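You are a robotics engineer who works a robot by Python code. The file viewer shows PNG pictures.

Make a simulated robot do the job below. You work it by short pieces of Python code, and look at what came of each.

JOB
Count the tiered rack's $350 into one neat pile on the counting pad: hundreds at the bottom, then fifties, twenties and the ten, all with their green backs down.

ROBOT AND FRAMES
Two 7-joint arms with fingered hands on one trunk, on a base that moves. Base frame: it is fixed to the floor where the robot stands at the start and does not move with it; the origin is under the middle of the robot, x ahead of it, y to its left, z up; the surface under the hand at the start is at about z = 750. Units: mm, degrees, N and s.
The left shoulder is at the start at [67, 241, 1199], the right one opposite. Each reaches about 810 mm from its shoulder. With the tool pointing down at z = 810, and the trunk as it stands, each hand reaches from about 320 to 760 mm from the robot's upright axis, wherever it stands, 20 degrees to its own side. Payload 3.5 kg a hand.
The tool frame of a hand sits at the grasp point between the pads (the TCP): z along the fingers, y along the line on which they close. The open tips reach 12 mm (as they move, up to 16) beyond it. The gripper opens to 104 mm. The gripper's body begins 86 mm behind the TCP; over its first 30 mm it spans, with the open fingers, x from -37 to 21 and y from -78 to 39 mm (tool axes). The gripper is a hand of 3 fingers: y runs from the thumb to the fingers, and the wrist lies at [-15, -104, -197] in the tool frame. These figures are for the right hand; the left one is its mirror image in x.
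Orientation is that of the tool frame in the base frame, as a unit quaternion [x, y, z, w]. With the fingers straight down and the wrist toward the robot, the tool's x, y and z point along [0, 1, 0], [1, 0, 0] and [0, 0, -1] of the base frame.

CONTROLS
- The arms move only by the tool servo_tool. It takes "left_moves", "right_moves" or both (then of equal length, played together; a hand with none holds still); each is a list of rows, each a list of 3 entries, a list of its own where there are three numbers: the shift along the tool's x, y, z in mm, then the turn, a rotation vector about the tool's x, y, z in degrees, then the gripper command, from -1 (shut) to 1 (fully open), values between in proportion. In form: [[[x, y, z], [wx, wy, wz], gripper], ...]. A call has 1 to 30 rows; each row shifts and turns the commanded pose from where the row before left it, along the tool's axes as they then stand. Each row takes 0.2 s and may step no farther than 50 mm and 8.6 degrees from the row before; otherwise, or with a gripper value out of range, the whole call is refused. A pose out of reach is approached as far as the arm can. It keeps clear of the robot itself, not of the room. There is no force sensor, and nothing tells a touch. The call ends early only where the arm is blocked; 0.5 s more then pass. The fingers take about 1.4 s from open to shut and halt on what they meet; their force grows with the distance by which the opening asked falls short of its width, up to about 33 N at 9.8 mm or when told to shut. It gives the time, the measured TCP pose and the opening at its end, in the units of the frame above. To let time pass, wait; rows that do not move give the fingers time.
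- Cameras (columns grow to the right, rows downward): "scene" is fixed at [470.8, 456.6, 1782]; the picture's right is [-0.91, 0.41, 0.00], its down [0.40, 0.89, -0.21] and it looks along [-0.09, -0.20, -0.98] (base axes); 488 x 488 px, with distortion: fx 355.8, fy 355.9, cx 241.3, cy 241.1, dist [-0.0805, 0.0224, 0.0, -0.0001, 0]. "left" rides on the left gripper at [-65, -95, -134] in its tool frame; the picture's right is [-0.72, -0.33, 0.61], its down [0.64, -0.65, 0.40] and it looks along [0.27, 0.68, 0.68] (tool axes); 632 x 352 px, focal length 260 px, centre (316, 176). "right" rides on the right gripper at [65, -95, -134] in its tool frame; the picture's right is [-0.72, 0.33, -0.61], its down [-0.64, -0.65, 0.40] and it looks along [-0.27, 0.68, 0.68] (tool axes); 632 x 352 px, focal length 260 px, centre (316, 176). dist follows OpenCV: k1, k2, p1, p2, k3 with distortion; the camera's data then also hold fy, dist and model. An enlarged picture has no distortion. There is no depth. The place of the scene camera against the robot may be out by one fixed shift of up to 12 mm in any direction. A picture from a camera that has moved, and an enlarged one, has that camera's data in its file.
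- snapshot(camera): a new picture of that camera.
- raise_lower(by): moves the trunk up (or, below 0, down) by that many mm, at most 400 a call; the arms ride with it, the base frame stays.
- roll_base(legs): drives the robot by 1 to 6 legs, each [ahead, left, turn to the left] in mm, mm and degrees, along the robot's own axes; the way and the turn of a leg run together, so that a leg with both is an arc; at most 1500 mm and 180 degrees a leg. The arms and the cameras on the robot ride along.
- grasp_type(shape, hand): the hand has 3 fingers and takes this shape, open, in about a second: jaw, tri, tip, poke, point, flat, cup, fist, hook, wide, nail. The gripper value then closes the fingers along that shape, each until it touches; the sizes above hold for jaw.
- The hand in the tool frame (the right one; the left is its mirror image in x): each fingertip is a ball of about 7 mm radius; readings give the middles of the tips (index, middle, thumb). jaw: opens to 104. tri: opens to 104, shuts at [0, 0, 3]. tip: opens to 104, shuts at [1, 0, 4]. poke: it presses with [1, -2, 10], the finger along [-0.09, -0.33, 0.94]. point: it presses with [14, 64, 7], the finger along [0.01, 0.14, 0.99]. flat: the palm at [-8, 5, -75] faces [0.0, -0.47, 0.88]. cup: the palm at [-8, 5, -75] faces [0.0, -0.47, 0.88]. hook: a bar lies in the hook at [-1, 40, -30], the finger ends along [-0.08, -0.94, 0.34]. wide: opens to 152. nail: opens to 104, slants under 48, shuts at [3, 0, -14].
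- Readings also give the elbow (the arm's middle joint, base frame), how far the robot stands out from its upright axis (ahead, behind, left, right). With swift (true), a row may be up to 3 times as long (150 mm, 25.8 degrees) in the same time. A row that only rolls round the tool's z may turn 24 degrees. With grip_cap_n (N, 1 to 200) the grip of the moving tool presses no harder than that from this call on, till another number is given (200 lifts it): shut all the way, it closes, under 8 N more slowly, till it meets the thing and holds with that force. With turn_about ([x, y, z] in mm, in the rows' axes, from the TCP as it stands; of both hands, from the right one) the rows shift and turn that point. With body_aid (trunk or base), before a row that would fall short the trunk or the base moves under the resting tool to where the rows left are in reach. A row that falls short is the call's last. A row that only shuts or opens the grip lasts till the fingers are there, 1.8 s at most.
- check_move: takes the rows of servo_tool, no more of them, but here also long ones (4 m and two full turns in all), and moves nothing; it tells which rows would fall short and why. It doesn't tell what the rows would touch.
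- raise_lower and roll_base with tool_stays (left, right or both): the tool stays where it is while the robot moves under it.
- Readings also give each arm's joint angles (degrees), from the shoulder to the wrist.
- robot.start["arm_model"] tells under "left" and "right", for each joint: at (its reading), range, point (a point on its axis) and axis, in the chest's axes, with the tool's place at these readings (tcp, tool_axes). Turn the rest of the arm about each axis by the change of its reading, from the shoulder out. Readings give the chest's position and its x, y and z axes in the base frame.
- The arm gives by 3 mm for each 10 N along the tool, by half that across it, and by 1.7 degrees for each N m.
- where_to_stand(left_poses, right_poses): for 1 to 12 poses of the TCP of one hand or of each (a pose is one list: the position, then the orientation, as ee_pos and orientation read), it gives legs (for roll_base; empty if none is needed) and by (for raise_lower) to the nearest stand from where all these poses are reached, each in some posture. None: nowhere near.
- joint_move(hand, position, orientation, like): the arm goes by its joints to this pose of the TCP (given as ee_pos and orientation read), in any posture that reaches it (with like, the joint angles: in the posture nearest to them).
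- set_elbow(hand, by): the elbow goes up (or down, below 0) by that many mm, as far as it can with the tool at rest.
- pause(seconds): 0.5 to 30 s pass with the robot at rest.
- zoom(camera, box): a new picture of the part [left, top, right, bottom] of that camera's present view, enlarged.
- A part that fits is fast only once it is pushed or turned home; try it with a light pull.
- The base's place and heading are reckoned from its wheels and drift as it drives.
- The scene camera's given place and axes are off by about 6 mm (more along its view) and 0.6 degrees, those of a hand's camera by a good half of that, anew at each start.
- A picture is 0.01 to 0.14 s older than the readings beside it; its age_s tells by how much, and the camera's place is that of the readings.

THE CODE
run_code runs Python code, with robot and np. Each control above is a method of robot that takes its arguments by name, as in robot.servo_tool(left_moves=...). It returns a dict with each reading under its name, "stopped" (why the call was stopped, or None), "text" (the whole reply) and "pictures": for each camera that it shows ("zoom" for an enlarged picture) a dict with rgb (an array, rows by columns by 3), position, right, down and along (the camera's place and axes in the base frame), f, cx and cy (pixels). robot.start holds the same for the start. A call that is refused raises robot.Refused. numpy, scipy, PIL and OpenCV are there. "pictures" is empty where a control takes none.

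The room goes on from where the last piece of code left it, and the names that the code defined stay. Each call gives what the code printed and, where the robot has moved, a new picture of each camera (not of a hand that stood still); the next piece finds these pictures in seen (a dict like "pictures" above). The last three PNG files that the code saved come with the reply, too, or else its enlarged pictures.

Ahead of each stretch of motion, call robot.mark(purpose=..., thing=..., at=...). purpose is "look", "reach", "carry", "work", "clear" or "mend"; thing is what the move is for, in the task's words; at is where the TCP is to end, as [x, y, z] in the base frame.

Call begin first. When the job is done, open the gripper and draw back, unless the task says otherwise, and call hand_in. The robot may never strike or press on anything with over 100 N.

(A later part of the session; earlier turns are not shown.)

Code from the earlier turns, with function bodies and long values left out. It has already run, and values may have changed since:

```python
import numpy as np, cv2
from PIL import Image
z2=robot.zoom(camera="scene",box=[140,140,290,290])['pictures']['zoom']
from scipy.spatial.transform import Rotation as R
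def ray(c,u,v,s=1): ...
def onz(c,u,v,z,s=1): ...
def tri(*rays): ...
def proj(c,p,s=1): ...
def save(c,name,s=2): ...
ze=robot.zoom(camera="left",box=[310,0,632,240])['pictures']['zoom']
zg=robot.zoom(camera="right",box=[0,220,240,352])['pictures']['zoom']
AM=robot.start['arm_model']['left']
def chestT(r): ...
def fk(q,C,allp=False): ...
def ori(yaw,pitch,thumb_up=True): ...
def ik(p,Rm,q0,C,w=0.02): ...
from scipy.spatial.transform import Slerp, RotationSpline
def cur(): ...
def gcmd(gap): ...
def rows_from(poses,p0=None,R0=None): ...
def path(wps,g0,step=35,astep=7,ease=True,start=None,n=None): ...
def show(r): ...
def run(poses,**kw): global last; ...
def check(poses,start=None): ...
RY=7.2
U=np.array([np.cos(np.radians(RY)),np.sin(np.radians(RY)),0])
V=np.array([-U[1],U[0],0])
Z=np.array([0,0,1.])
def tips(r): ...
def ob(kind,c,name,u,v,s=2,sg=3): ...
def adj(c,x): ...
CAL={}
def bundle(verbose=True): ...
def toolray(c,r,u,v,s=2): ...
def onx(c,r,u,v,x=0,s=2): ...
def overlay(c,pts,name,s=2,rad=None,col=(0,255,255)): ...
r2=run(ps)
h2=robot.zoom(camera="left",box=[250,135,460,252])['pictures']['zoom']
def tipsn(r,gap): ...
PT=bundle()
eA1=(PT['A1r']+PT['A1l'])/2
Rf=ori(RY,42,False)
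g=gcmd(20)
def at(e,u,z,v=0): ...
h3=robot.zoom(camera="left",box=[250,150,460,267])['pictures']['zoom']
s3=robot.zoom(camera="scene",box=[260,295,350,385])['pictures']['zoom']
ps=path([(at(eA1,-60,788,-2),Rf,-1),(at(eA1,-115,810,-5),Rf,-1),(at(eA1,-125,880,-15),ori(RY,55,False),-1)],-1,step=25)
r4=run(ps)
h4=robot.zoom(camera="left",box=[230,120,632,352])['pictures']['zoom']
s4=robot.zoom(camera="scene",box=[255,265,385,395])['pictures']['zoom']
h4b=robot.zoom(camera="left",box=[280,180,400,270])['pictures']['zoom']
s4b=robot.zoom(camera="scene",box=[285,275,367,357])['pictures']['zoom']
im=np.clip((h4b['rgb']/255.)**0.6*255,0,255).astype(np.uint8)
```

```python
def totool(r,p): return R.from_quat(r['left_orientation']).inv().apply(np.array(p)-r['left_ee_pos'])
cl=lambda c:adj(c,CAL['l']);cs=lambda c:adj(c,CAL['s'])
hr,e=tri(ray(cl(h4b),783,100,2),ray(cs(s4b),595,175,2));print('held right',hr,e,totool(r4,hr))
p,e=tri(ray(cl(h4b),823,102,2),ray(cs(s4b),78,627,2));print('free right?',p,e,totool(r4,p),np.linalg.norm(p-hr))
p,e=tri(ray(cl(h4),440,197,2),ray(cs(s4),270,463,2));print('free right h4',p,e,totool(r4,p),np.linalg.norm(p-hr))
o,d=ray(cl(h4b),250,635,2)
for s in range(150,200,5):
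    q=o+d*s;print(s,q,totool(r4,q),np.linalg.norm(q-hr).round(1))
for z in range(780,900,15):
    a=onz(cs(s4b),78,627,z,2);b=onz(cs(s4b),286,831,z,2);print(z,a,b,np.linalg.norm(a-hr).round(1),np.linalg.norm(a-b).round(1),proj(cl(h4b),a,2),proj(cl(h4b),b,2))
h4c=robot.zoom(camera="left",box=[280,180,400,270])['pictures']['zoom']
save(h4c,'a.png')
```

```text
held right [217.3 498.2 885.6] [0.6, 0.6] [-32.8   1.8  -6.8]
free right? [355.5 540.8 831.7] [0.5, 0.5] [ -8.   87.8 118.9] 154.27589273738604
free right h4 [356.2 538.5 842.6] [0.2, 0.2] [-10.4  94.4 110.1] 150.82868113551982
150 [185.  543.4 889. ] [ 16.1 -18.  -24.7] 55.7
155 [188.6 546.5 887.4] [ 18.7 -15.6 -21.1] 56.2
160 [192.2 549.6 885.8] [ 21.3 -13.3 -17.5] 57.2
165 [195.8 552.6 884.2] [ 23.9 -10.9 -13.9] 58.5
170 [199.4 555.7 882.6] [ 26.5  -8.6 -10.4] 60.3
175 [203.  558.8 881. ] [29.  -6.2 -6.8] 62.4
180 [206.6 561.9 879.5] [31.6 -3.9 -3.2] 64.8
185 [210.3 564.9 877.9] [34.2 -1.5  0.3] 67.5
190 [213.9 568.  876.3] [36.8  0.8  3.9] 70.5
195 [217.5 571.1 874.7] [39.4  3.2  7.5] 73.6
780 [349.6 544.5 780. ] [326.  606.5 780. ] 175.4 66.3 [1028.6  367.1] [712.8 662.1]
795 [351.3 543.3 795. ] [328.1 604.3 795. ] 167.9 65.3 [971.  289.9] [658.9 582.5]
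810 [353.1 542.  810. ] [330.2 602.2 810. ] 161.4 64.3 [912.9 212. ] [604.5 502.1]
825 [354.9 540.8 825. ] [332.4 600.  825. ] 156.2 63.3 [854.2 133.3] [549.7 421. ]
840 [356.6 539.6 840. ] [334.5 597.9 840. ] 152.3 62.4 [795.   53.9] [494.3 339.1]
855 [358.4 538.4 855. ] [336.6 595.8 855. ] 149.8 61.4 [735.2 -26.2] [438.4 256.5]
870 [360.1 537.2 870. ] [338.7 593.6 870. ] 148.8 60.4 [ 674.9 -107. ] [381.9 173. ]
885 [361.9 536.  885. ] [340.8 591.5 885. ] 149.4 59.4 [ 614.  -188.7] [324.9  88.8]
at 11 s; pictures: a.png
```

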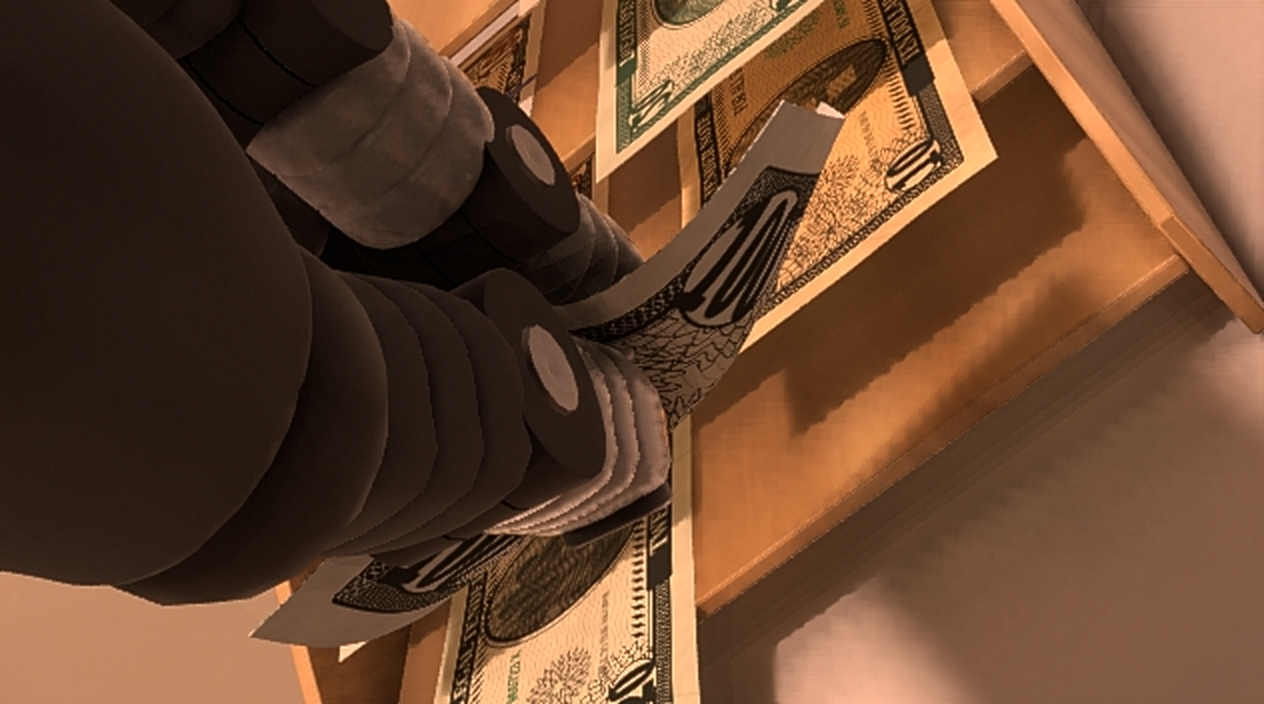

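```python
w4=robot.zoom(camera="scene",box=[345,205,445,305])['pictures']['zoom']
W,pts=fk(r4['left_joint angles'],chestT(r4),True);print(W[:3,3],pts[3:])
overlay(cs(w4),[pts[5],pts[6]],'a.png',rad=40)
d4=robot.zoom(camera="left",box=[380,0,632,150])['pictures']['zoom']
im=np.clip((d4['rgb']/255.)**0.6*255,0,255).astype(np.uint8);Image.fromarray(im).resize((1264,704),Image.LANCZOS).save('b.png')
for x in (-33,-31,-29): print(onx(cl(h4b),r4,843,117,x))
PC=sum(PT[n] for n in ['padFL','padFR','padBL','padBR'])/4
uvz=lambda p:np.array([(p-PC)@U,(p-PC)@V,p[2]])
for n in PT:
    if n[0] in 'pd': print(n,uvz(PT[n]))
print('panel low front right',uvz(tri(ray(cl(ze),655,248,2),(PT['d5'],Z))[0]),'panel low front left',uvz(tri(ray(cl(ze),468,441,2),(PT['d6'],Z))[0]))
for uv,x in [((422,283),-14),((278,135),-14)]: print(uv,onx(cl(h2),r2,*uv,x))
```

```text
[216.6 531.5 879.9] [[-118.   277.4  962.8]
 [ -83.4  364.   953.8]
 [  17.9  521.3  982.1]
 [  69.8  527.9  965. ]]
[-33.    4.9   4.3]
[-31.   11.4  13.8]
[-29.   17.9  23.3]
d1 [-41.3 201.6 827.5]
d2 [-40.1 296.5 825. ]
d3 [ 85.8 295.7 823.5]
d4 [ 84.4 199.5 824.9]
d5 [ 27.2 199.  960. ]
d6 [ 28.8 299.  958.1]
d7 [ 55.3 298.3 958. ]
padBL [ 56.4  97.2 766.1]
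padBR [ 57.4 -99.4 766.2]
padFL [-56.1  98.  766.3]
padFR [-57.7 -95.7 766.2]
panel low front right [ 27.3 199.3 914.5] panel low front left [ 28.8 298.9 913.3]
(422, 283) [-14.   25.  -10.5]
(278, 135) [-14.   38.2 -29.1]
at 11 s; pictures: a.png, b.png
```

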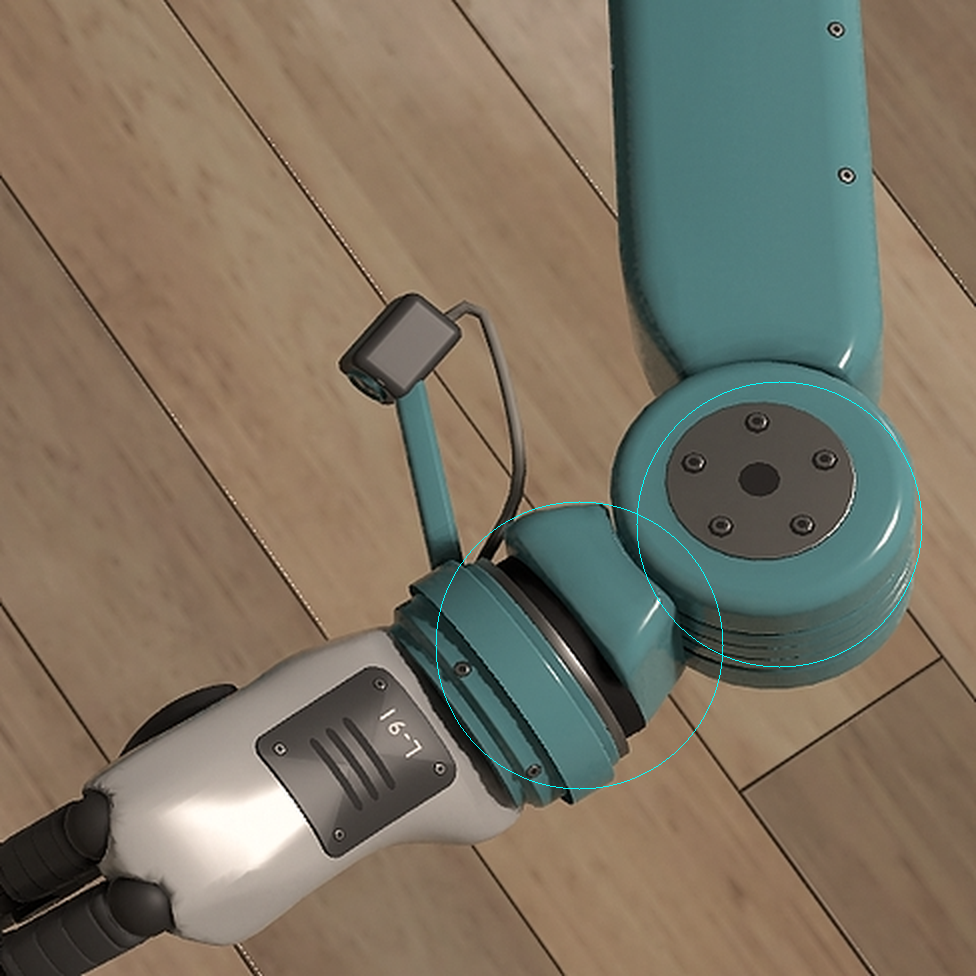

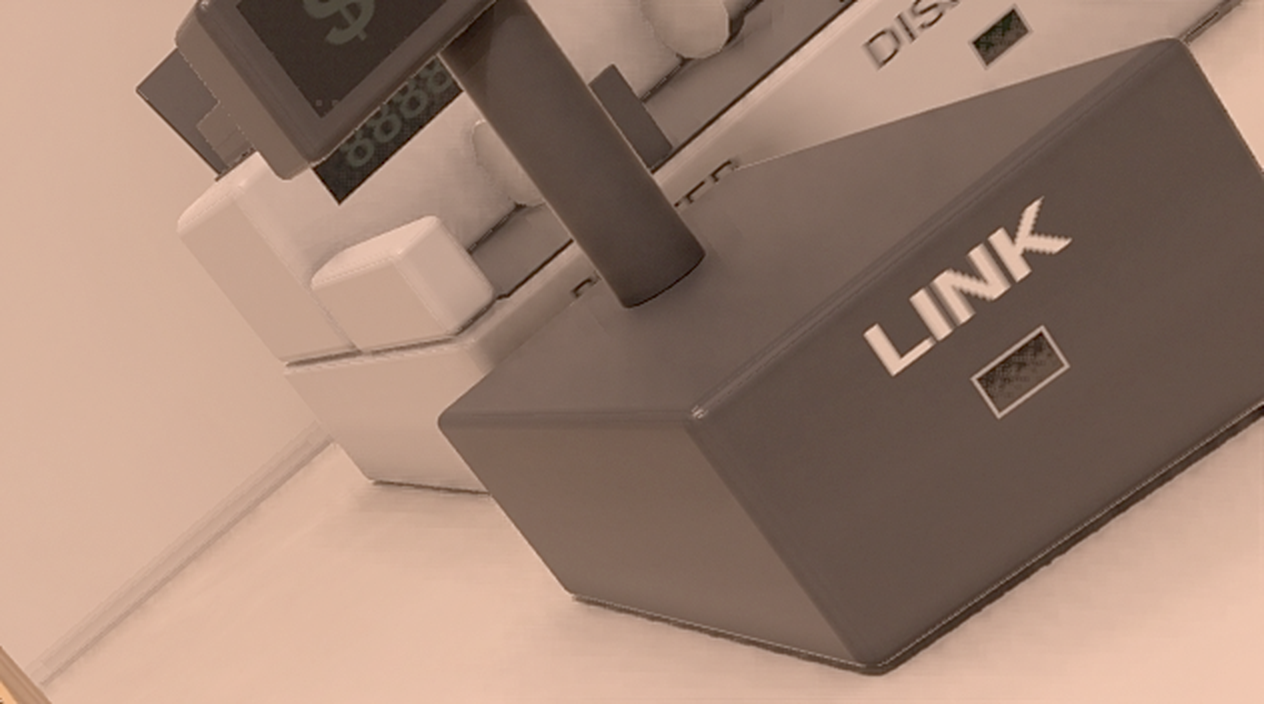

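```python
def W_(u,v,z):
    p=PC+U*u+V*v;p[2]=z;return p
print('counter',uvz(onz(cl(ze),817,160,750,2)),uvz(onz(cl(d4),372,484,750,2)),uvz(tri(ray(cl(ze),792,55,2),(onz(cl(ze),817,160,750,2),Z))[0]))
BOX={'dbase':([-43,199,750],[87,299,828]),'pole':([30,235,820],[54,262,915]),'panel':([26,198,912],[57,301,961]),'counter':([125,15,750],[350,270,950])}
def joint_axes(q,C):
    T=np.eye(4);ax=[]
    for i in range(7):
        p=np.array(AM['point'][i]);a=np.array(AM['axis'][i]);a=a/np.linalg.norm(a);ax.append((C@T)[:3,:3]@a)
        M=np.eye(4);M[:3,:3]=R.from_rotvec(a*np.radians(q[i]-AM['at'][i])).as_matrix();M[:3,3]=p-M[:3,:3]@p;T=T@M
    return ax
def cyl(c,a,r,h):
    e1=np.cross(a,[0.3,0.5,0.8]);e1/=np.linalg.norm(e1);e2=np.cross(a,e1)
    return [c+a*t+(e1*np.cos(k)+e2*np.sin(k))*r for t in np.linspace(-h,h,5) for k in np.linspace(0,6.283,24,endpoint=False)]
fa=np.array([0,0.6,0.8])
def spheres(q,C):
    W,pts=fk(q,C,True);ax=joint_axes(q,C);T=lambda p:W[:3,:3]@np.array(p,float)+W[:3,3];out=[]
    out+=[('wrist',p,0) for p in cyl(pts[5],ax[5],42,40)]
    out+=[('flange',p,0) for p in cyl(pts[6]+W[:3,:3]@fa*5,W[:3,:3]@fa,40,25)]
    out+=[('fore',pts[5]+(pts[3]-pts[5])*t,45) for t in np.linspace(0.1,1,10)]
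    out+=[('cam',T([-69,-105,-144]),21)]+[('brk',T(np.array([-69,-105,-144])*t+np.array([-12,-75,-130])*(1-t)),14) for t in np.linspace(0,1,5)]
    out+=[('back',T([x,y,z]),22) for x in (-5,18) for y,z in [(17,-82),(-5,-100),(-30,-115)]]
    out+=[('fing',T([x,y,z]),9) for x in (-6,12) for y,z in [(6,4),(35,-26),(33,-55)]]
    return out
def clear(q,C):
    best=(1e9,)
    for nm,p,r in spheres(q,C):
        x=uvz(p)
        for b,(l,h) in BOX.items():
            d=np.linalg.norm(np.maximum(np.maximum(np.array(l)-x,x-np.array(h)),0))-r
            if d<best[0]: best=(round(d,1),nm,b)
    return best
C=chestT(r4)
for dz in (0,80):
  Cz=C.copy();Cz[2,3]+=dz
  for nm,p,Rm in [('lay30',W_(-8,62,788),ori(RY-90,30)),('lay35',W_(-8,62,788),ori(RY-90,35)),('lay25',W_(-8,62,788),ori(RY-90,25)),('lay30y',W_(-8,62,788),ori(RY-82,30)),('lay30-y',W_(-8,62,788),ori(RY-98,30)),('pre',W_(-8,20,900),ori(RY-90,12)),('pre2',W_(-8,20,900),ori(RY-90,25))]:
    q,e=ik(p,Rm,np.array([10,10,20,105,10,-105,80.]),Cz);W,pts=fk(q,Cz,True);print(dz,nm,q,round(e,1),'elbow',pts[3],clear(q,Cz))
```

```text
counter [135.8  42.2 750. ] [341.4 260.4 750. ] [135.6  42.1 825. ]
0 lay30 [  15.3  -10.6   11.4  104.6   11.9 -111.    91.4] 0.0 elbow [135.4 190.4 908.9] (np.float64(6.3), 'wrist', 'panel')
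0 lay35 [  15.6  -10.6    8.   105.6    7.  -111.9   93.3] 0.0 elbow [136.9 189.  909.5] (np.float64(8.3), 'wrist', 'panel')
0 lay25 [  15.2  -10.7   14.7  103.1   16.7 -110.3   89.5] 0.0 elbow [134.7 191.9 908.5] (np.float64(7.5), 'wrist', 'panel')
0 lay30y [  12.7  -13.5   12.3  108.1    9.1 -108.7   96.6] 0.0 elbow [121.9 176.  908.9] (np.float64(24.2), 'wrist', 'panel')
0 lay30-y [  18.    -8.1   10.1  100.8   14.2 -113.    86.1] 0.0 elbow [149.3 203.2 910.6] (np.float64(0.0), 'wrist', 'panel')
0 pre [  18.8   -1.6    5.4  113.3   43.2 -115.   114.4] 0.0 elbow [154.1 234.9 909.6] (np.float64(36.9), 'flange', 'panel')
0 pre2 [  23.9    9.    -9.3  115.7   43.  -115.   128.8] 0.0 elbow [178.3 283.3 921.2] (np.float64(65.5), 'flange', 'panel')
80 lay30 [ 13.4  -9.6  12.6  90.3  12.4 -95.8  86.6] 0.0 elbow [125.6 196.4 985.8] (np.float64(9.0), 'wrist', 'panel')
80 lay35 [ 13.3  -9.8   9.4  91.9   7.5 -96.4  89.5] 0.0 elbow [125.1 193.7 986.1] (np.float64(10.4), 'wrist', 'panel')
80 lay25 [ 13.8  -9.4  15.8  88.2  17.1 -95.4  83.6] 0.0 elbow [127.2 199.2 985.7] (np.float64(7.6), 'wrist', 'panel')
80 lay30y [ 10.7 -12.3  14.   93.9  10.3 -93.4  92.2] 0.0 elbow [111.6 182.9 985.7] (np.float64(25.8), 'wrist', 'panel')
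80 lay30-y [ 16.2  -7.2  11.1  86.4  14.  -97.8  80.9] 0.0 elbow [140.5 208.1 987.6] (np.float64(0.0), 'wrist', 'panel')
80 pre [  16.4  -15.4   18.4  102.6   24.9 -111.2   89.7] 0.0 elbow [139.2 169.1 994.3] (np.float64(36.9), 'flange', 'panel')
80 pre2 [  16.8  -15.3   10.1  106.9   12.5 -113.5   94.5] 0.0 elbow [142.4 165.9 995.9] (np.float64(65.5), 'flange', 'panel')
at 11 s; pictures: none, as the robot has not moved
```

```python
ROLL=15
def orib(yaw,pitch,up=True,roll=None): return ori(yaw,pitch,up)*R.from_euler('z',ROLL if roll is None else roll,degrees=True)
wd=np.array([0.953,-0.302,0.006]);print('width dir at lay',orib(RY-90,30).apply(wd))
last=robot.raise_lower(by=80);show(last)
C=chestT(last)
billpts=[np.array([-8,88,119.]),np.array([54.5,68,119.4]),np.array([-33,2,-7.]),np.array([31,-10,-5.])]
def sim(poses,q=None,bill=billpts,every=1):
    q=np.array(last['left_joint angles']) if q is None else q
    for i,(p,Rm,g) in enumerate(poses):
        q,e=ik(p,Rm,q,C)
        if i%every==0 or i==len(poses)-1:
            b=[uvz(p+Rm.apply(x)) for x in bill]
            db=min(np.linalg.norm(np.maximum(np.maximum(np.array(l)-x,x-np.array(h)),0)) for x in b for l,h in BOX.values()) if b else 0
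            print(i,uvz(p),q.round(0),round(e,1),clear(q,C),'bill',round(db),(b[0]+b[1])/2 if b else '')
    return q
Rpre=orib(RY-90,12)
p0,R0=cur();sl=Slerp([0,1],R.concatenate([R0,Rpre]));print(np.degrees((R0.inv()*Rpre).magnitude()))
ps=path([(W_(-125,300,965),sl(0.4),-1),(W_(-85,110,945),sl(0.8),-1),(W_(-8,20,915),Rpre,-1)],-1,step=35,astep=7)
sim(ps);check(ps)
```

```text
width dir at lay [-1.  -0.2  0. ]
t 12.4 stopped None pos [214.5 530.9 960.2] pitch 55.0 yaw 7.1 xz -0.0 gap 0.0
 q [-33.5, 3.0, 67.8, 115.7, 96.0, -55.0, -63.6] elbow [-127.6, 281.9, 1038.0] tips [[-5.8, 5.1, 3.9], [10.6, 1.0, 4.3], [-0.1, -5.7, 4.2]] chest [26.8, 0.3, 1282.6]
123.54419273876137
0 [-168.5  468.3  961.1] [-34.   2.  66. 119.  92. -54. -56.] 0.0 (np.float64(232.7), 'fing', 'dbase') bill 169 [-38.8 491.7 902.3]
1 [-161.6  443.7  962.6] [-35.   2.  64. 125.  82. -54. -42.] 0.0 (np.float64(214.2), 'fing', 'dbase') bill 146 [-37.7 466.8 892.3]
2 [-154.9  418.9  963.7] [-34.   1.  62. 131.  72. -58. -28.] 0.0 (np.float64(196.0), 'fing', 'panel') bill 124 [-37.6 440.6 882.4]
3 [-148.3  393.9  964.3] [-31.   1.  59. 135.  63. -63. -15.] 0.0 (np.float64(176.5), 'fing', 'panel') bill 102 [-38.3 413.  872.8]
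4 [-141.8  368.8  964.7] [-29.   1.  56. 139.  56. -69.  -4.] 0.0 (np.float64(157.9), 'fing', 'panel') bill 77 [-39.7 384.2 863.8]
5 [-135.4  343.5  964.9] [-26.   1.  52. 142.  50. -76.   5.] 0.0 (np.float64(140.7), 'fing', 'panel') bill 52 [-41.8 354.  855.6]
6 [-129.3  318.   965. ] [-22.   1.  48. 144.  44. -83.  14.] 0.0 (np.float64(125.6), 'fing', 'panel') bill 34 [-44.4 322.7 848.3]
7 [-123.3  292.3  965. ] [-19.   2.  44. 144.  41. -89.  23.] 2.9 (np.float64(112.3), 'fing', 'panel') bill 28 [-47.5 290.2 842.1]
8 [-118.3  266.   964.1] [-16.   3.  39. 144.  38. -94.  32.] 4.1 (np.float64(104.1), 'fing', 'panel') bill 22 [-51.7 256.3 836.5]
9 [-114.2  239.4  962.4] [-14.   3.  34. 144.  35. -99.  39.] 3.0 (np.float64(99.5), 'fing', 'panel') bill 16 [-56.8 221.3 831.2]
10 [-110.4  212.5  959.9] [ -11.    1.   29.  144.   31. -103.   45.] 0.0 (np.float64(97.2), 'fing', 'panel') bill 29 [-61.9 185.5 826.6]
11 [-106.   185.6  956.7] [  -8.   -2.   26.  142.   29. -107.   51.] 0.0 (np.float64(93.4), 'fing', 'panel') bill 61 [-66.2 149.2 822.8]
12 [-100.6  159.   953. ] [  -5.   -5.   23.  140.   27. -109.   55.] 0.0 (np.float64(89.4), 'fing', 'panel') bill 95 [-69.1 112.8 819.9]
13 [-93.4 132.9 948.9] [  -3.   -8.   21.  136.   25. -111.   60.] 0.0 (np.float64(83.2), 'back', 'panel') bill 116 [-69.8  76.7 818. ]
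14 [-83.9 107.5 944.5] [  -1.  -11.   19.  132.   24. -112.   64.] 0.0 (np.float64(73.2), 'back', 'panel') bill 123 [-67.4  41.3 817.3]
15 [-68.4  82.4 938.3] [   3.  -14.   19.  127.   23. -111.   67.] 0.0 (np.float64(64.9), 'back', 'panel') bill 132 [-58.4   6.3 816.1]
16 [-46.7  57.3 929.9] [   6.  -16.   19.  119.   22. -109.   71.] 0.0 (np.float64(61.3), 'back', 'panel') bill 140 [-42.3 -28.6 813.9]
17 [-21.3  32.3 920.1] [  11.  -18.   20.  110.   22. -107.   74.] 0.0 (np.float64(59.2), 'flange', 'panel') bill 114 [-21.6 -62.9 811.6]
18 [ -8.  20. 915.] [  13.  -19.   21.  105.   23. -105.   76.] 0.0 (np.float64(51.6), 'flange', 'panel') bill 101 [-10.3 -79.7 810.6]
19 left hand would fall short: row 8 (row 8: joint 4 at its end (1 is at the shoulder); short by 10.0 mm and 2.0 degrees; another posture of the arm reaches the last pose; with body_aid the robot looks for a place from which the rows are in reach)
left fingertips at the last pose, as now bent (base frame): [[443.0, 92.0, 909.0], [426.0, 91.0, 909.0], [435.0, 90.0, 919.0]]
at 13 s; pictures: scene, right, left
```

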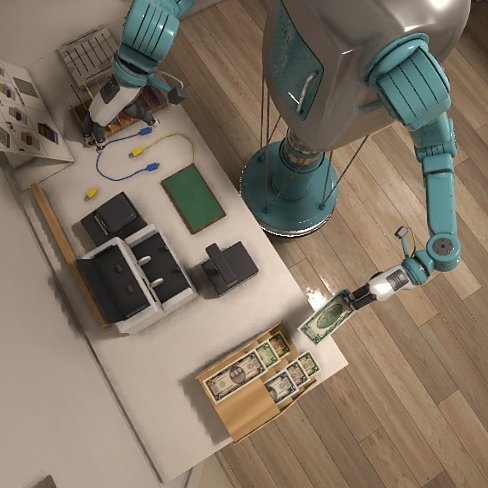

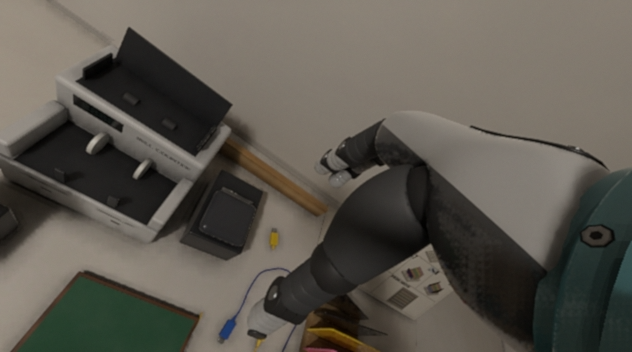

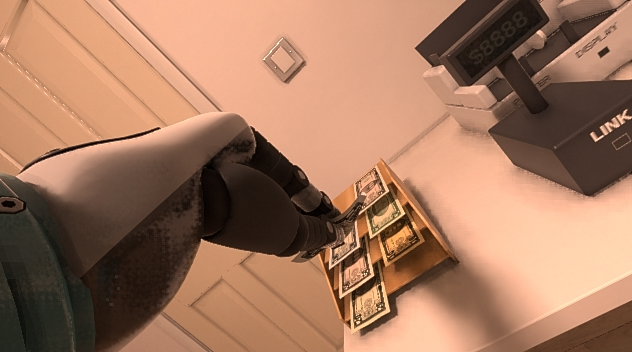

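```python
print(orib(RY-90,30).apply(wd).round(3).tolist())
ps=path([(W_(-150,400,930),sl(0.5),-1),(W_(-115,260,918),sl(0.85),-1),(W_(-85,120,915),Rpre,-1),(W_(-8,20,912),Rpre,-1)],-1,step=35,astep=7.5)
sim(ps);check(ps)
```

```text
[-0.987, -0.153, 0.036]
0 [-171.6  479.5  958. ] [-34.   4.  67. 117.  93. -55. -58.] 0.0 (np.float64(240.3), 'fing', 'dbase') bill 181 [-42.1 502.9 898.6]
1 [-170.3  475.5  953.6] [-36.   6.  66. 118.  87. -55. -45.] 0.0 (np.float64(234.6), 'fing', 'dbase') bill 180 [-47.1 498.6 882. ]
2 [-168.4  469.1  949.5] [-36.   7.  64. 120.  81. -56. -33.] 0.0 (np.float64(227.1), 'fing', 'dbase') bill 170 [-52.5 490.4 866.2]
3 [-166.   460.5  945.6] [-36.   9.  63. 121.  75. -59. -22.] 0.0 (np.float64(218.0), 'fing', 'dbase') bill 157 [-58.2 478.7 851.4]
4 [-163.3  450.2  941.9] [-35.  11.  62. 122.  71. -63. -11.] 0.0 (np.float64(207.6), 'fing', 'dbase') bill 142 [-64.1 464.  837.9]
5 [-160.1  438.4  938.4] [-34.  13.  60. 123.  67. -67.  -1.] 0.0 (np.float64(196.3), 'fing', 'dbase') bill 126 [-70.2 446.6 825.8]
6 [-156.7  425.5  935.2] [-33.  15.  58. 123.  65. -72.   8.] 0.0 (np.float64(184.3), 'fing', 'dbase') bill 108 [-76.5 426.9 815.3]
7 [-153.2  411.9  932.3] [-32.  17.  56. 123.  63. -76.  16.] 0.0 (np.float64(172.2), 'fing', 'dbase') bill 90 [-82.7 405.5 806.5]
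8 [-149.4  397.8  929.6] [-30.  19.  54. 123.  62. -81.  24.] 0.0 (np.float64(160.2), 'fing', 'dbase') bill 71 [-88.9 382.7 799.5]
9 [-144.9  380.6  927.1] [-28.  20.  51. 122.  62. -85.  32.] 0.0 (np.float64(146.7), 'fing', 'dbase') bill 50 [-94.1 356.  794.2]
10 [-139.4  359.1  924.6] [-26.  21.  48. 122.  61. -88.  39.] 0.0 (np.float64(131.8), 'fing', 'dbase') bill 30 [-98.  324.5 790.8]
11 [-133.1  334.5  922.4] [-23.  21.  44. 121.  61. -92.  47.] 0.0 (np.float64(117.9), 'fing', 'dbase') bill 28 [-100.8  289.4  789.1]
12 [-126.5  307.7  920.4] [-20.  21.  40. 121.  61. -95.  54.] 0.0 (np.float64(103.1), 'fing', 'dbase') bill 29 [-102.6  251.9  789.5]
13 [-119.7  279.7  918.8] [-17.  20.  37. 120.  61. -98.  61.] 0.0 (np.float64(87.5), 'fing', 'dbase') bill 29 [-103.5  213.   791.8]
14 [-113.1  251.   917.7] [-14.  18.  33. 119.  61. -99.  68.] 0.0 (np.float64(79.2), 'fing', 'dbase') bill 39 [-103.   175.   795.5]
15 [-107.3  218.1  916.9] [ -12.   15.   29.  120.   59. -100.   73.] 0.0 (np.float64(73.9), 'fing', 'dbase') bill 70 [-101.   135.7  798.6]
16 [-101.3  182.3  916.2] [ -10.   12.   25.  120.   57. -101.   78.] 0.0 (np.float64(68.8), 'fing', 'dbase') bill 96 [-98.4  93.7 802.4]
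17 [-93.8 147.  915.6] [  -8.    9.   21.  120.   54. -101.   83.] 0.0 (np.float64(65.7), 'fing', 'dbase') bill 99 [-93.8  52.3 806.7]
18 [-83.  115.4 914.9] [  -5.    6.   17.  118.   52. -100.   87.] 0.0 (np.float64(68.0), 'fing', 'dbase') bill 109 [-85.3  15.7 810.5]
19 [-67.1  86.4 914.1] [ -2.   3.  13. 116.  48. -99.  89.] 0.0 (np.float64(66.5), 'back', 'panel') bill 122 [-69.4 -13.3 809.7]
20 [-46.2  58.6 913.3] [  2.   2.   9. 113.  44. -97.  91.] 0.0 (np.float64(59.0), 'back', 'panel') bill 139 [-48.5 -41.1 808.9]
21 [-21.5  32.4 912.4] [  7.  -0.   6. 108.  41. -95.  92.] 0.0 (np.float64(53.9), 'flange', 'panel') bill 114 [-23.7 -67.3 808.1]
22 [ -8.  20. 912.] [  9.  -1.   5. 105.  39. -94.  92.] 0.0 (np.float64(50.3), 'flange', 'panel') bill 101 [-10.3 -79.7 807.6]
23 every row is in reach
left fingertips at the last pose, as now bent (base frame): [[443.0, 92.0, 906.0], [426.0, 91.0, 906.0], [435.0, 90.0, 916.0]]
at 13 s; pictures: scene
```

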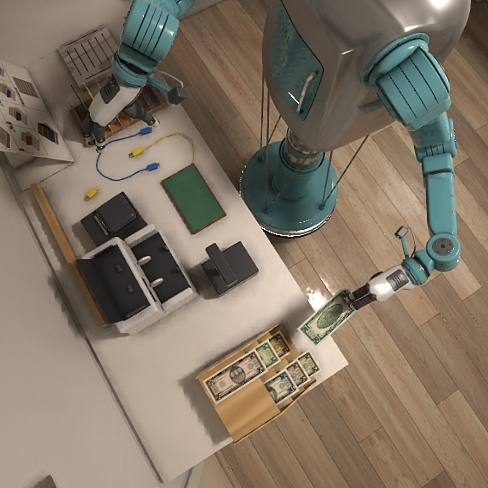

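```python
r5=run(ps)
s5=robot.zoom(camera="scene",box=[150,140,280,270])['pictures']['zoom']
h5=robot.zoom(camera="left",box=[220,110,632,340])['pictures']['zoom']
g5=robot.zoom(camera="right",box=[0,170,320,352])['pictures']['zoom']
save(s5,'a.png');save(h5,'b.png');save(g5,'c.png')
```

```text
t 17.7 stopped None pos [436.   93.9 911.6] pitch 11.9 yaw -83.2 xz -14.5 gap 0.0
 q [9.9, 12.5, -7.1, 104.1, 49.8, -84.2, 102.6] elbow [104.2, 304.0, 991.3] tips [[-5.8, 5.1, 3.9], [10.6, 1.0, 4.3], [0.1, -5.6, 4.9]] chest [26.4, 0.5, 1282.1]
at 18 s; pictures: scene, left, a.png, b.png, c.png
```

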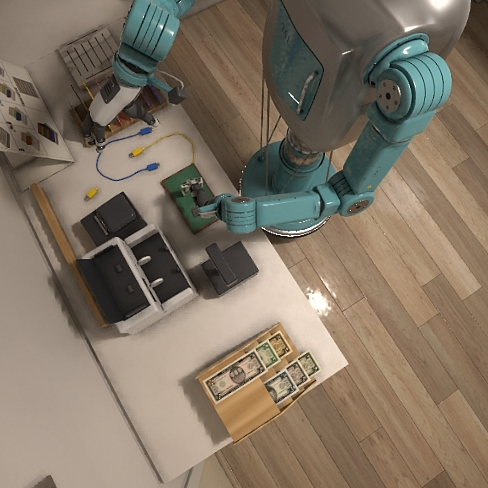

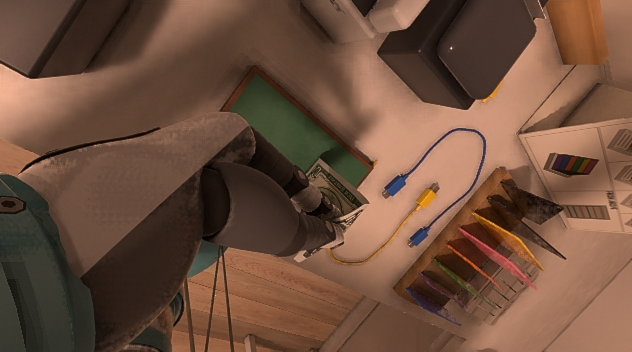

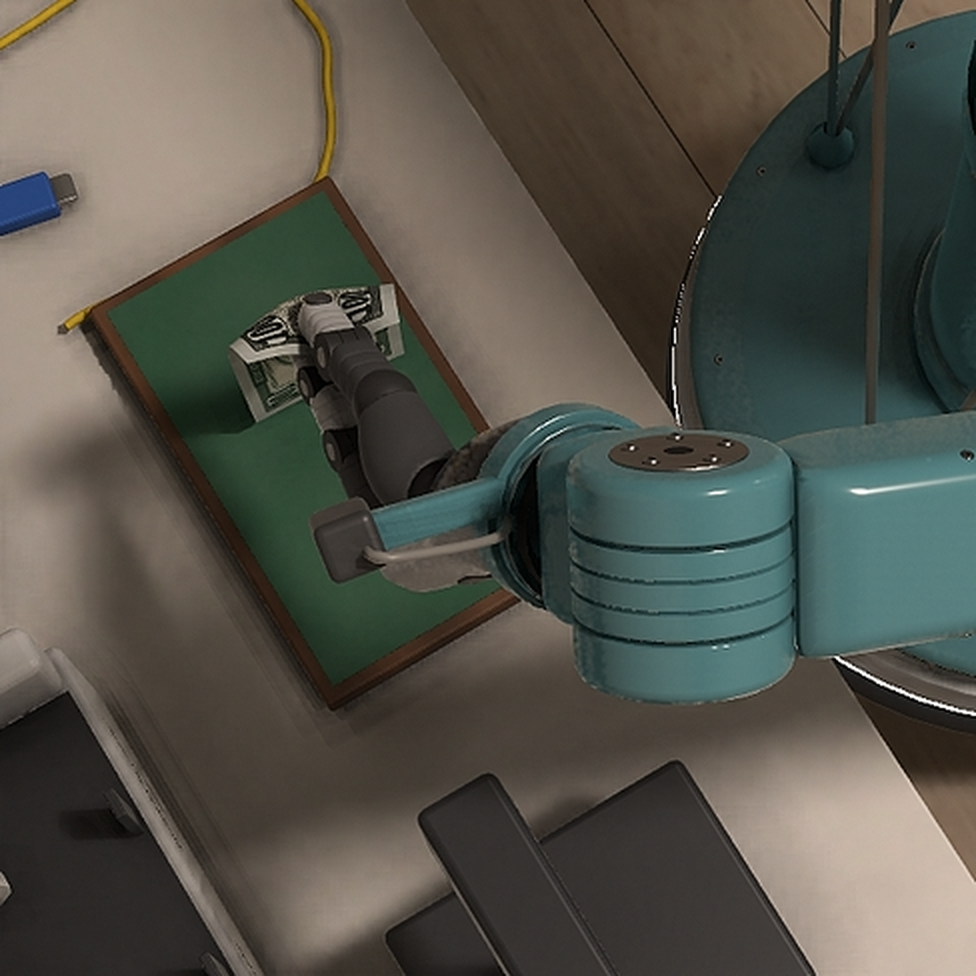

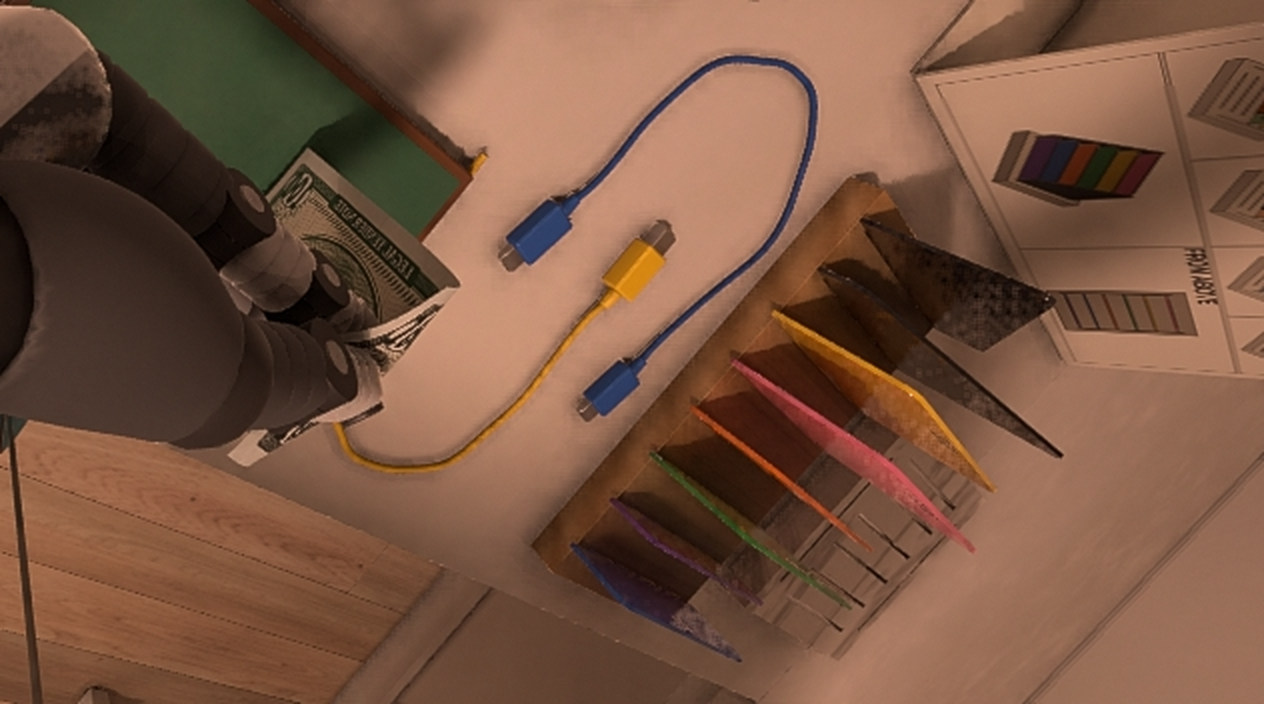

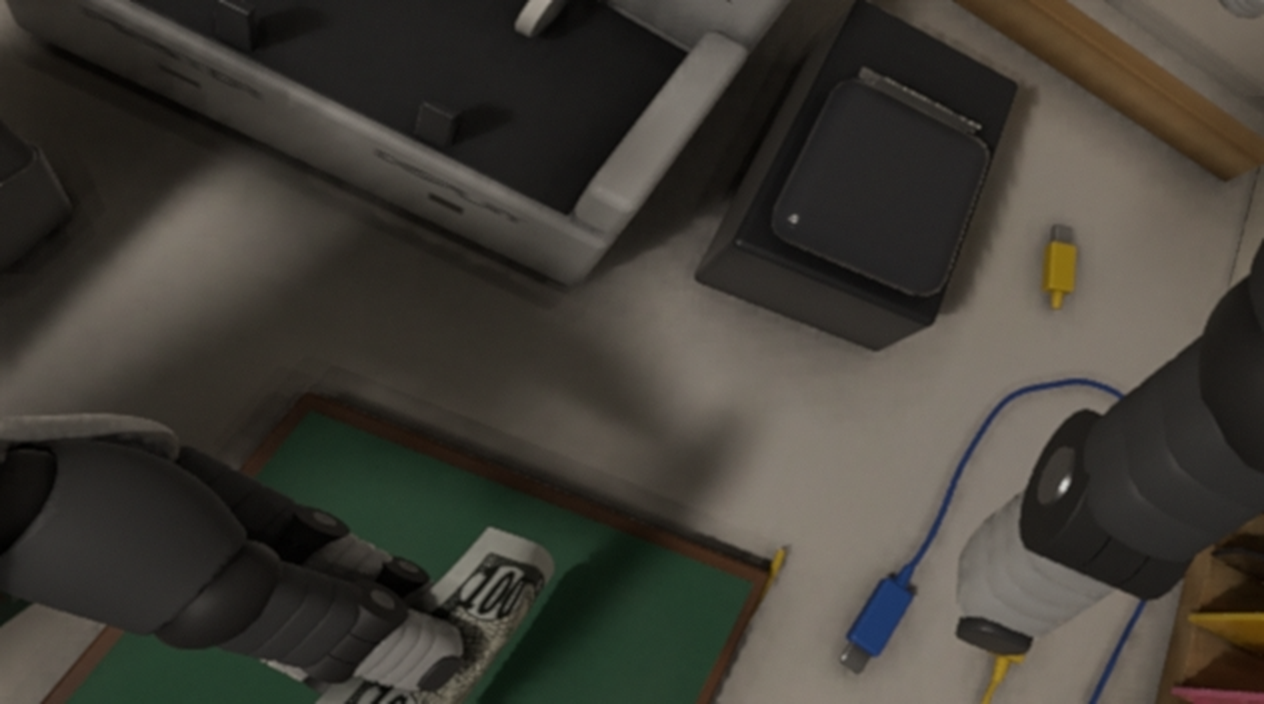

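```python
L5=seen['left']
ob('l',h5,'padBR',473,177,2,3);ob('s',s5,'padBR',88,310,2,3);ob('s',s5,'padFR',330,176,2,3);ob('s',s5,'padBL',333,705,2,4)
h5b=robot.zoom(camera="left",box=[180,40,400,165])['pictures']['zoom'];save(h5b,'a.png')
h5c=robot.zoom(camera="left",box=[280,140,400,270])['pictures']['zoom'];save(h5c,'b.png')
s5b=robot.zoom(camera="scene",box=[160,150,242,232])['pictures']['zoom'];save(s5b,'c.png')
PT=bundle()
for n in PT:
    if n[0] in 'pf': print(n,uvz(PT[n]))
p,e=tri(ray(cl(h5),307,150,2),ray(cs(s5),255,422,2));print('tip back',uvz(p),e,totool(r5,p))
p,e=tri(ray(cl(h5),447,286,2),ray(cs(s5),243,361,2));print('held back',uvz(p),e,totool(r5,p))
p,e=tri(ray(cl(h5),459,285,2),ray(cs(s5),229,347,2));print('fold back',uvz(p),e,totool(r5,p))
p,e=tri(ray(cl(h5),228,456,2),ray(cs(s5),398,318,2));print('held front',uvz(p),e,totool(r5,p))
p,e=tri(ray(cl(h5),245,466,2),ray(cs(s5),395,283,2));print('fold front',uvz(p),e,totool(r5,p))
print(uvz(onz(cs(s5),402,353,770,2)))
```

```text
cost 22.0243929309743 {'s': [6.14, 3.82, -5.5, 0.15, 0.22, 0.52], 'l': [-2.87, -0.07, 4.59, -0.23, 0.12, -0.29], 'r': [0.91, -0.83, -0.61, 0.0, 0.08, 0.06]} z1,dz,zpad,w [771.1  25.3 768.4  65.3] sd [0.6 0.4 3.2 0.4]
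foot [-19.2 446.3 751.6]
padBL [ 55.8  96.9 768.2]
padBR [ 56.5 -99.6 768.5]
padFL [-56.6  97.8 768.5]
padFR [-57.9 -97.1 768.4]
tip back [ 23.8  -7.3 802.9] [0.4, 0.4] [ -4.2 105.5  48.1]
held back [ 22.7  20.8 927.8] [0.2, 0.2] [-32.7  -7.4  -5.1]
fold back [ 23.7  10.  918.9] [0.2, 0.2] [-32.   -0.8   7.3]
held front [-30.9  31.8 920.7] [1.1, 1.1] [ 21.6 -12.2 -14. ]
fold front [-38.6  14.3 906.3] [0.8, 0.8] [31.6 -4.1  6.1]
[-43.  -14.2 770. ]
at 18 s; pictures: a.png, b.png, c.png
```

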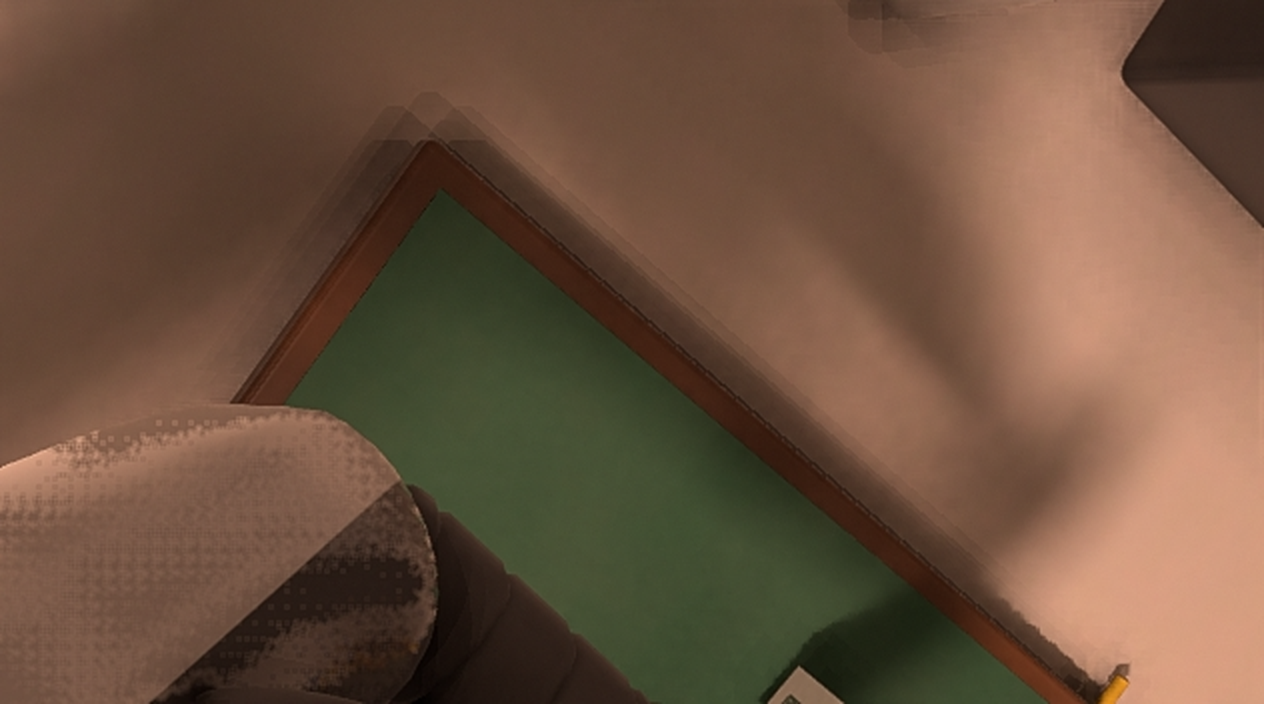

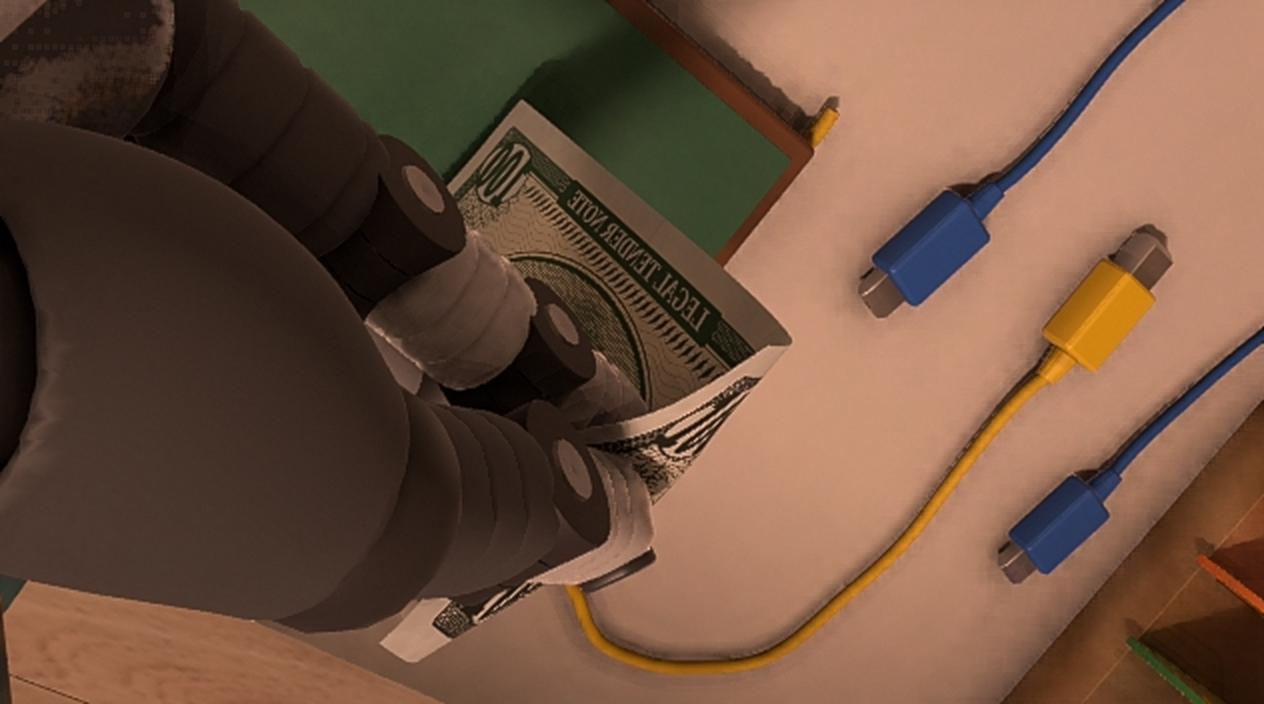

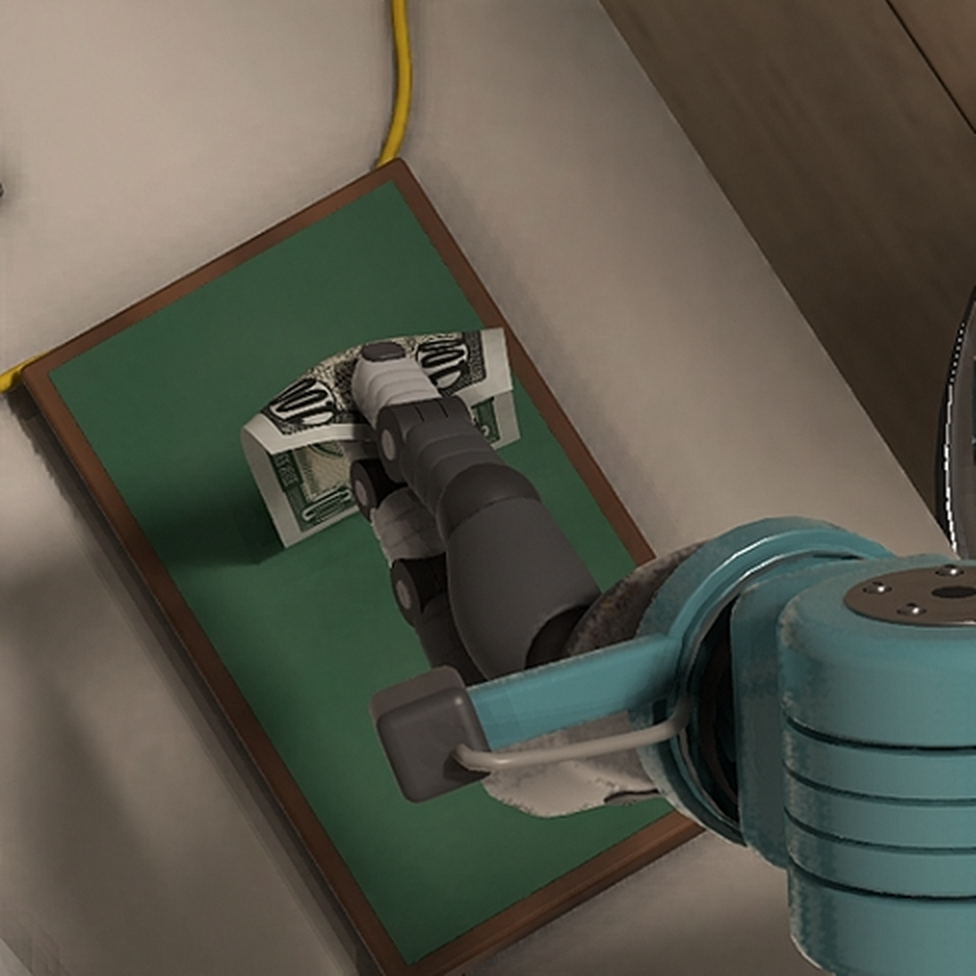

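```python
ob('l',h5b,'padBL',431,141,2,5);ob('r',g5,'padBL',307,396,2,4);ob('r',g5,'padBR',772,572,2,4)
ob('l',h5b,'feltBL',442,188,2,3);ob('l',ze,'feltBL',876,259,2,3);ob('r',zg,'feltBL',429,255,2,3);ob('r',g5,'feltBL',309,411,2,3);ob('s',s5,'feltBL',331,683,2,3)
ob('l',h5c,'feltBR',791,159,2,3);ob('r',zg,'feltBR',1110,527,2,3);ob('s',s5b,'feltBR',49,374,2,3);ob('r',g5,'feltBR',750,583,2,4)
ob('l',ze,'feltFL',1103,337,2,3);ob('s',z2,'feltFL',272,241,1,1.5)
PT=bundle()
for n in PT:
    if n[0] in 'pf': print(n,uvz(PT[n]))
for z in (770,780,790,800):
    a=onz(cs(s5b),285,548,z,2);b=onz(cs(s5b),520,438,z,2);c=onz(cl(h5c),521,100,z,2);print(z,uvz(a),uvz(b),np.linalg.norm(a-b).round(1),uvz(c))
C=chestT(last)
def layarc(u,vt,zp,L=141,al=(81,72,62,52,42,32,23,15,9),th=(12,12,12,13,15,19,24,28,31),yaw=0,roll=None):
    out=[]
    for a,t in zip(al,th):
        a_,t_=np.radians([a,t])
        out.append((W_(u,vt+L*np.cos(a_)+8*np.cos(t_),zp+L*np.sin(a_)+8*np.sin(t_)-2),orib(RY-90+yaw,t,True,roll),-1))
    return out
arc=layarc(-8,-82,766)
sim(arc,bill=[]);
```

```text
cost 29.226740674039295 {'s': [4.7, 3.33, -10.01, 0.2, 0.22, 0.33], 'l': [-3.02, -0.24, 2.39, -0.13, 0.16, -0.35], 'r': [1.36, 0.75, 1.06, 0.09, 0.43, 0.06]} z1,dz,zpad,w [771.   25.5 764.7  65.6] sd [0.6 0.4 2.6 0.4]
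feltBL [ 52.6  87.3 764.7]
feltBR [ 52.3 -97.7 767.3]
feltFL [-49.9  87.9 765.5]
foot [-19.7 445.4 751.5]
padBL [ 57.5  93.  764.5]
padBR [  58.5 -104.3  764.7]
padFL [-56.1  93.7 764.8]
padFR [ -57.  -102.5  764.7]
770 [ 24.  -22.8 770. ] [-42.5 -16.9 770. ] 66.7 [ 23.7 -25.3 770. ]
780 [ 24.4 -18.8 780. ] [-41.4 -13.  780. ] 66.1 [ 24.  -19.7 780. ]
790 [ 24.9 -14.9 790. ] [-40.2  -9.1 790. ] 65.4 [ 24.3 -14.  790. ]
800 [ 25.4 -10.9 800. ] [-39.1  -5.2 800. ] 64.8 [ 24.6  -8.4 800. ]
0 [ -8.  -52.1 904.9] [ 12.   5. -14. 101.  41. -80. 107.] 0.0 (np.float64(94.4), 'flange', 'panel') bill 0 
1 [ -8.  -30.6 899.8] [ 11.   7. -12. 101.  43. -80. 105.] 0.0 (np.float64(74.1), 'wrist', 'panel') bill 0 
2 [ -8.   -8.  890.2] [ 10.   9. -10. 100.  46. -80. 102.] 0.0 (np.float64(52.0), 'wrist', 'panel') bill 0 
3 [ -8.   12.6 876.9] [  9.  11.  -9.  99.  47. -79.  99.] 0.0 (np.float64(37.2), 'wrist', 'panel') bill 0 
4 [ -8.   30.5 860.4] [  8.  13.  -8.  97.  47. -78.  97.] 0.0 (np.float64(30.7), 'wrist', 'panel') bill 0 
5 [ -8.   45.1 841.3] [  8.  14.  -9.  96.  45. -78.  97.] 0.0 (np.float64(27.6), 'wrist', 'panel') bill 0 
6 [ -8.   55.1 822.3] [  8.  15. -11.  95.  40. -78.  97.] 0.0 (np.float64(25.9), 'wrist', 'panel') bill 0 
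7 [ -8.   61.3 804.2] [  9.  15. -12.  93.  37. -77.  98.] 0.0 (np.float64(24.5), 'wrist', 'panel') bill 0 
8 [ -8.   64.1 790.2] [  9.  14. -14.  91.  33. -76.  99.] 0.0 (np.float64(22.8), 'wrist', 'panel') bill 0
at 18 s; pictures: none, as the robot has not moved
```

```python
arc=layarc(-7,-85,765,L=140,al=(78,70,61,51,41,31,22),th=(12,12,12,13,15,19,24))
ps=path([(W_(-7,-44,910),Rpre,-1)],-1,step=25)+arc
r6=run(ps)
s6=robot.zoom(camera="scene",box=[150,150,260,260])['pictures']['zoom']
h6=robot.zoom(camera="left",box=[230,120,550,320])['pictures']['zoom']
save(s6,'a.png');save(h6,'b.png')
```

```text
t 20.5 stopped None pos [432.7 128.4 817.3] pitch 23.9 yaw -82.6 xz -13.5 gap 0.0
 q [10.3, 20.3, -17.5, 93.2, 44.9, -72.3, 102.1] elbow [102.5, 335.6, 1000.1] tips [[-5.8, 5.1, 3.9], [10.6, 1.0, 4.3], [0.1, -5.6, 4.9]] chest [26.8, -1.2, 1282.3]
at 21 s; pictures: scene, left, a.png, b.png
```

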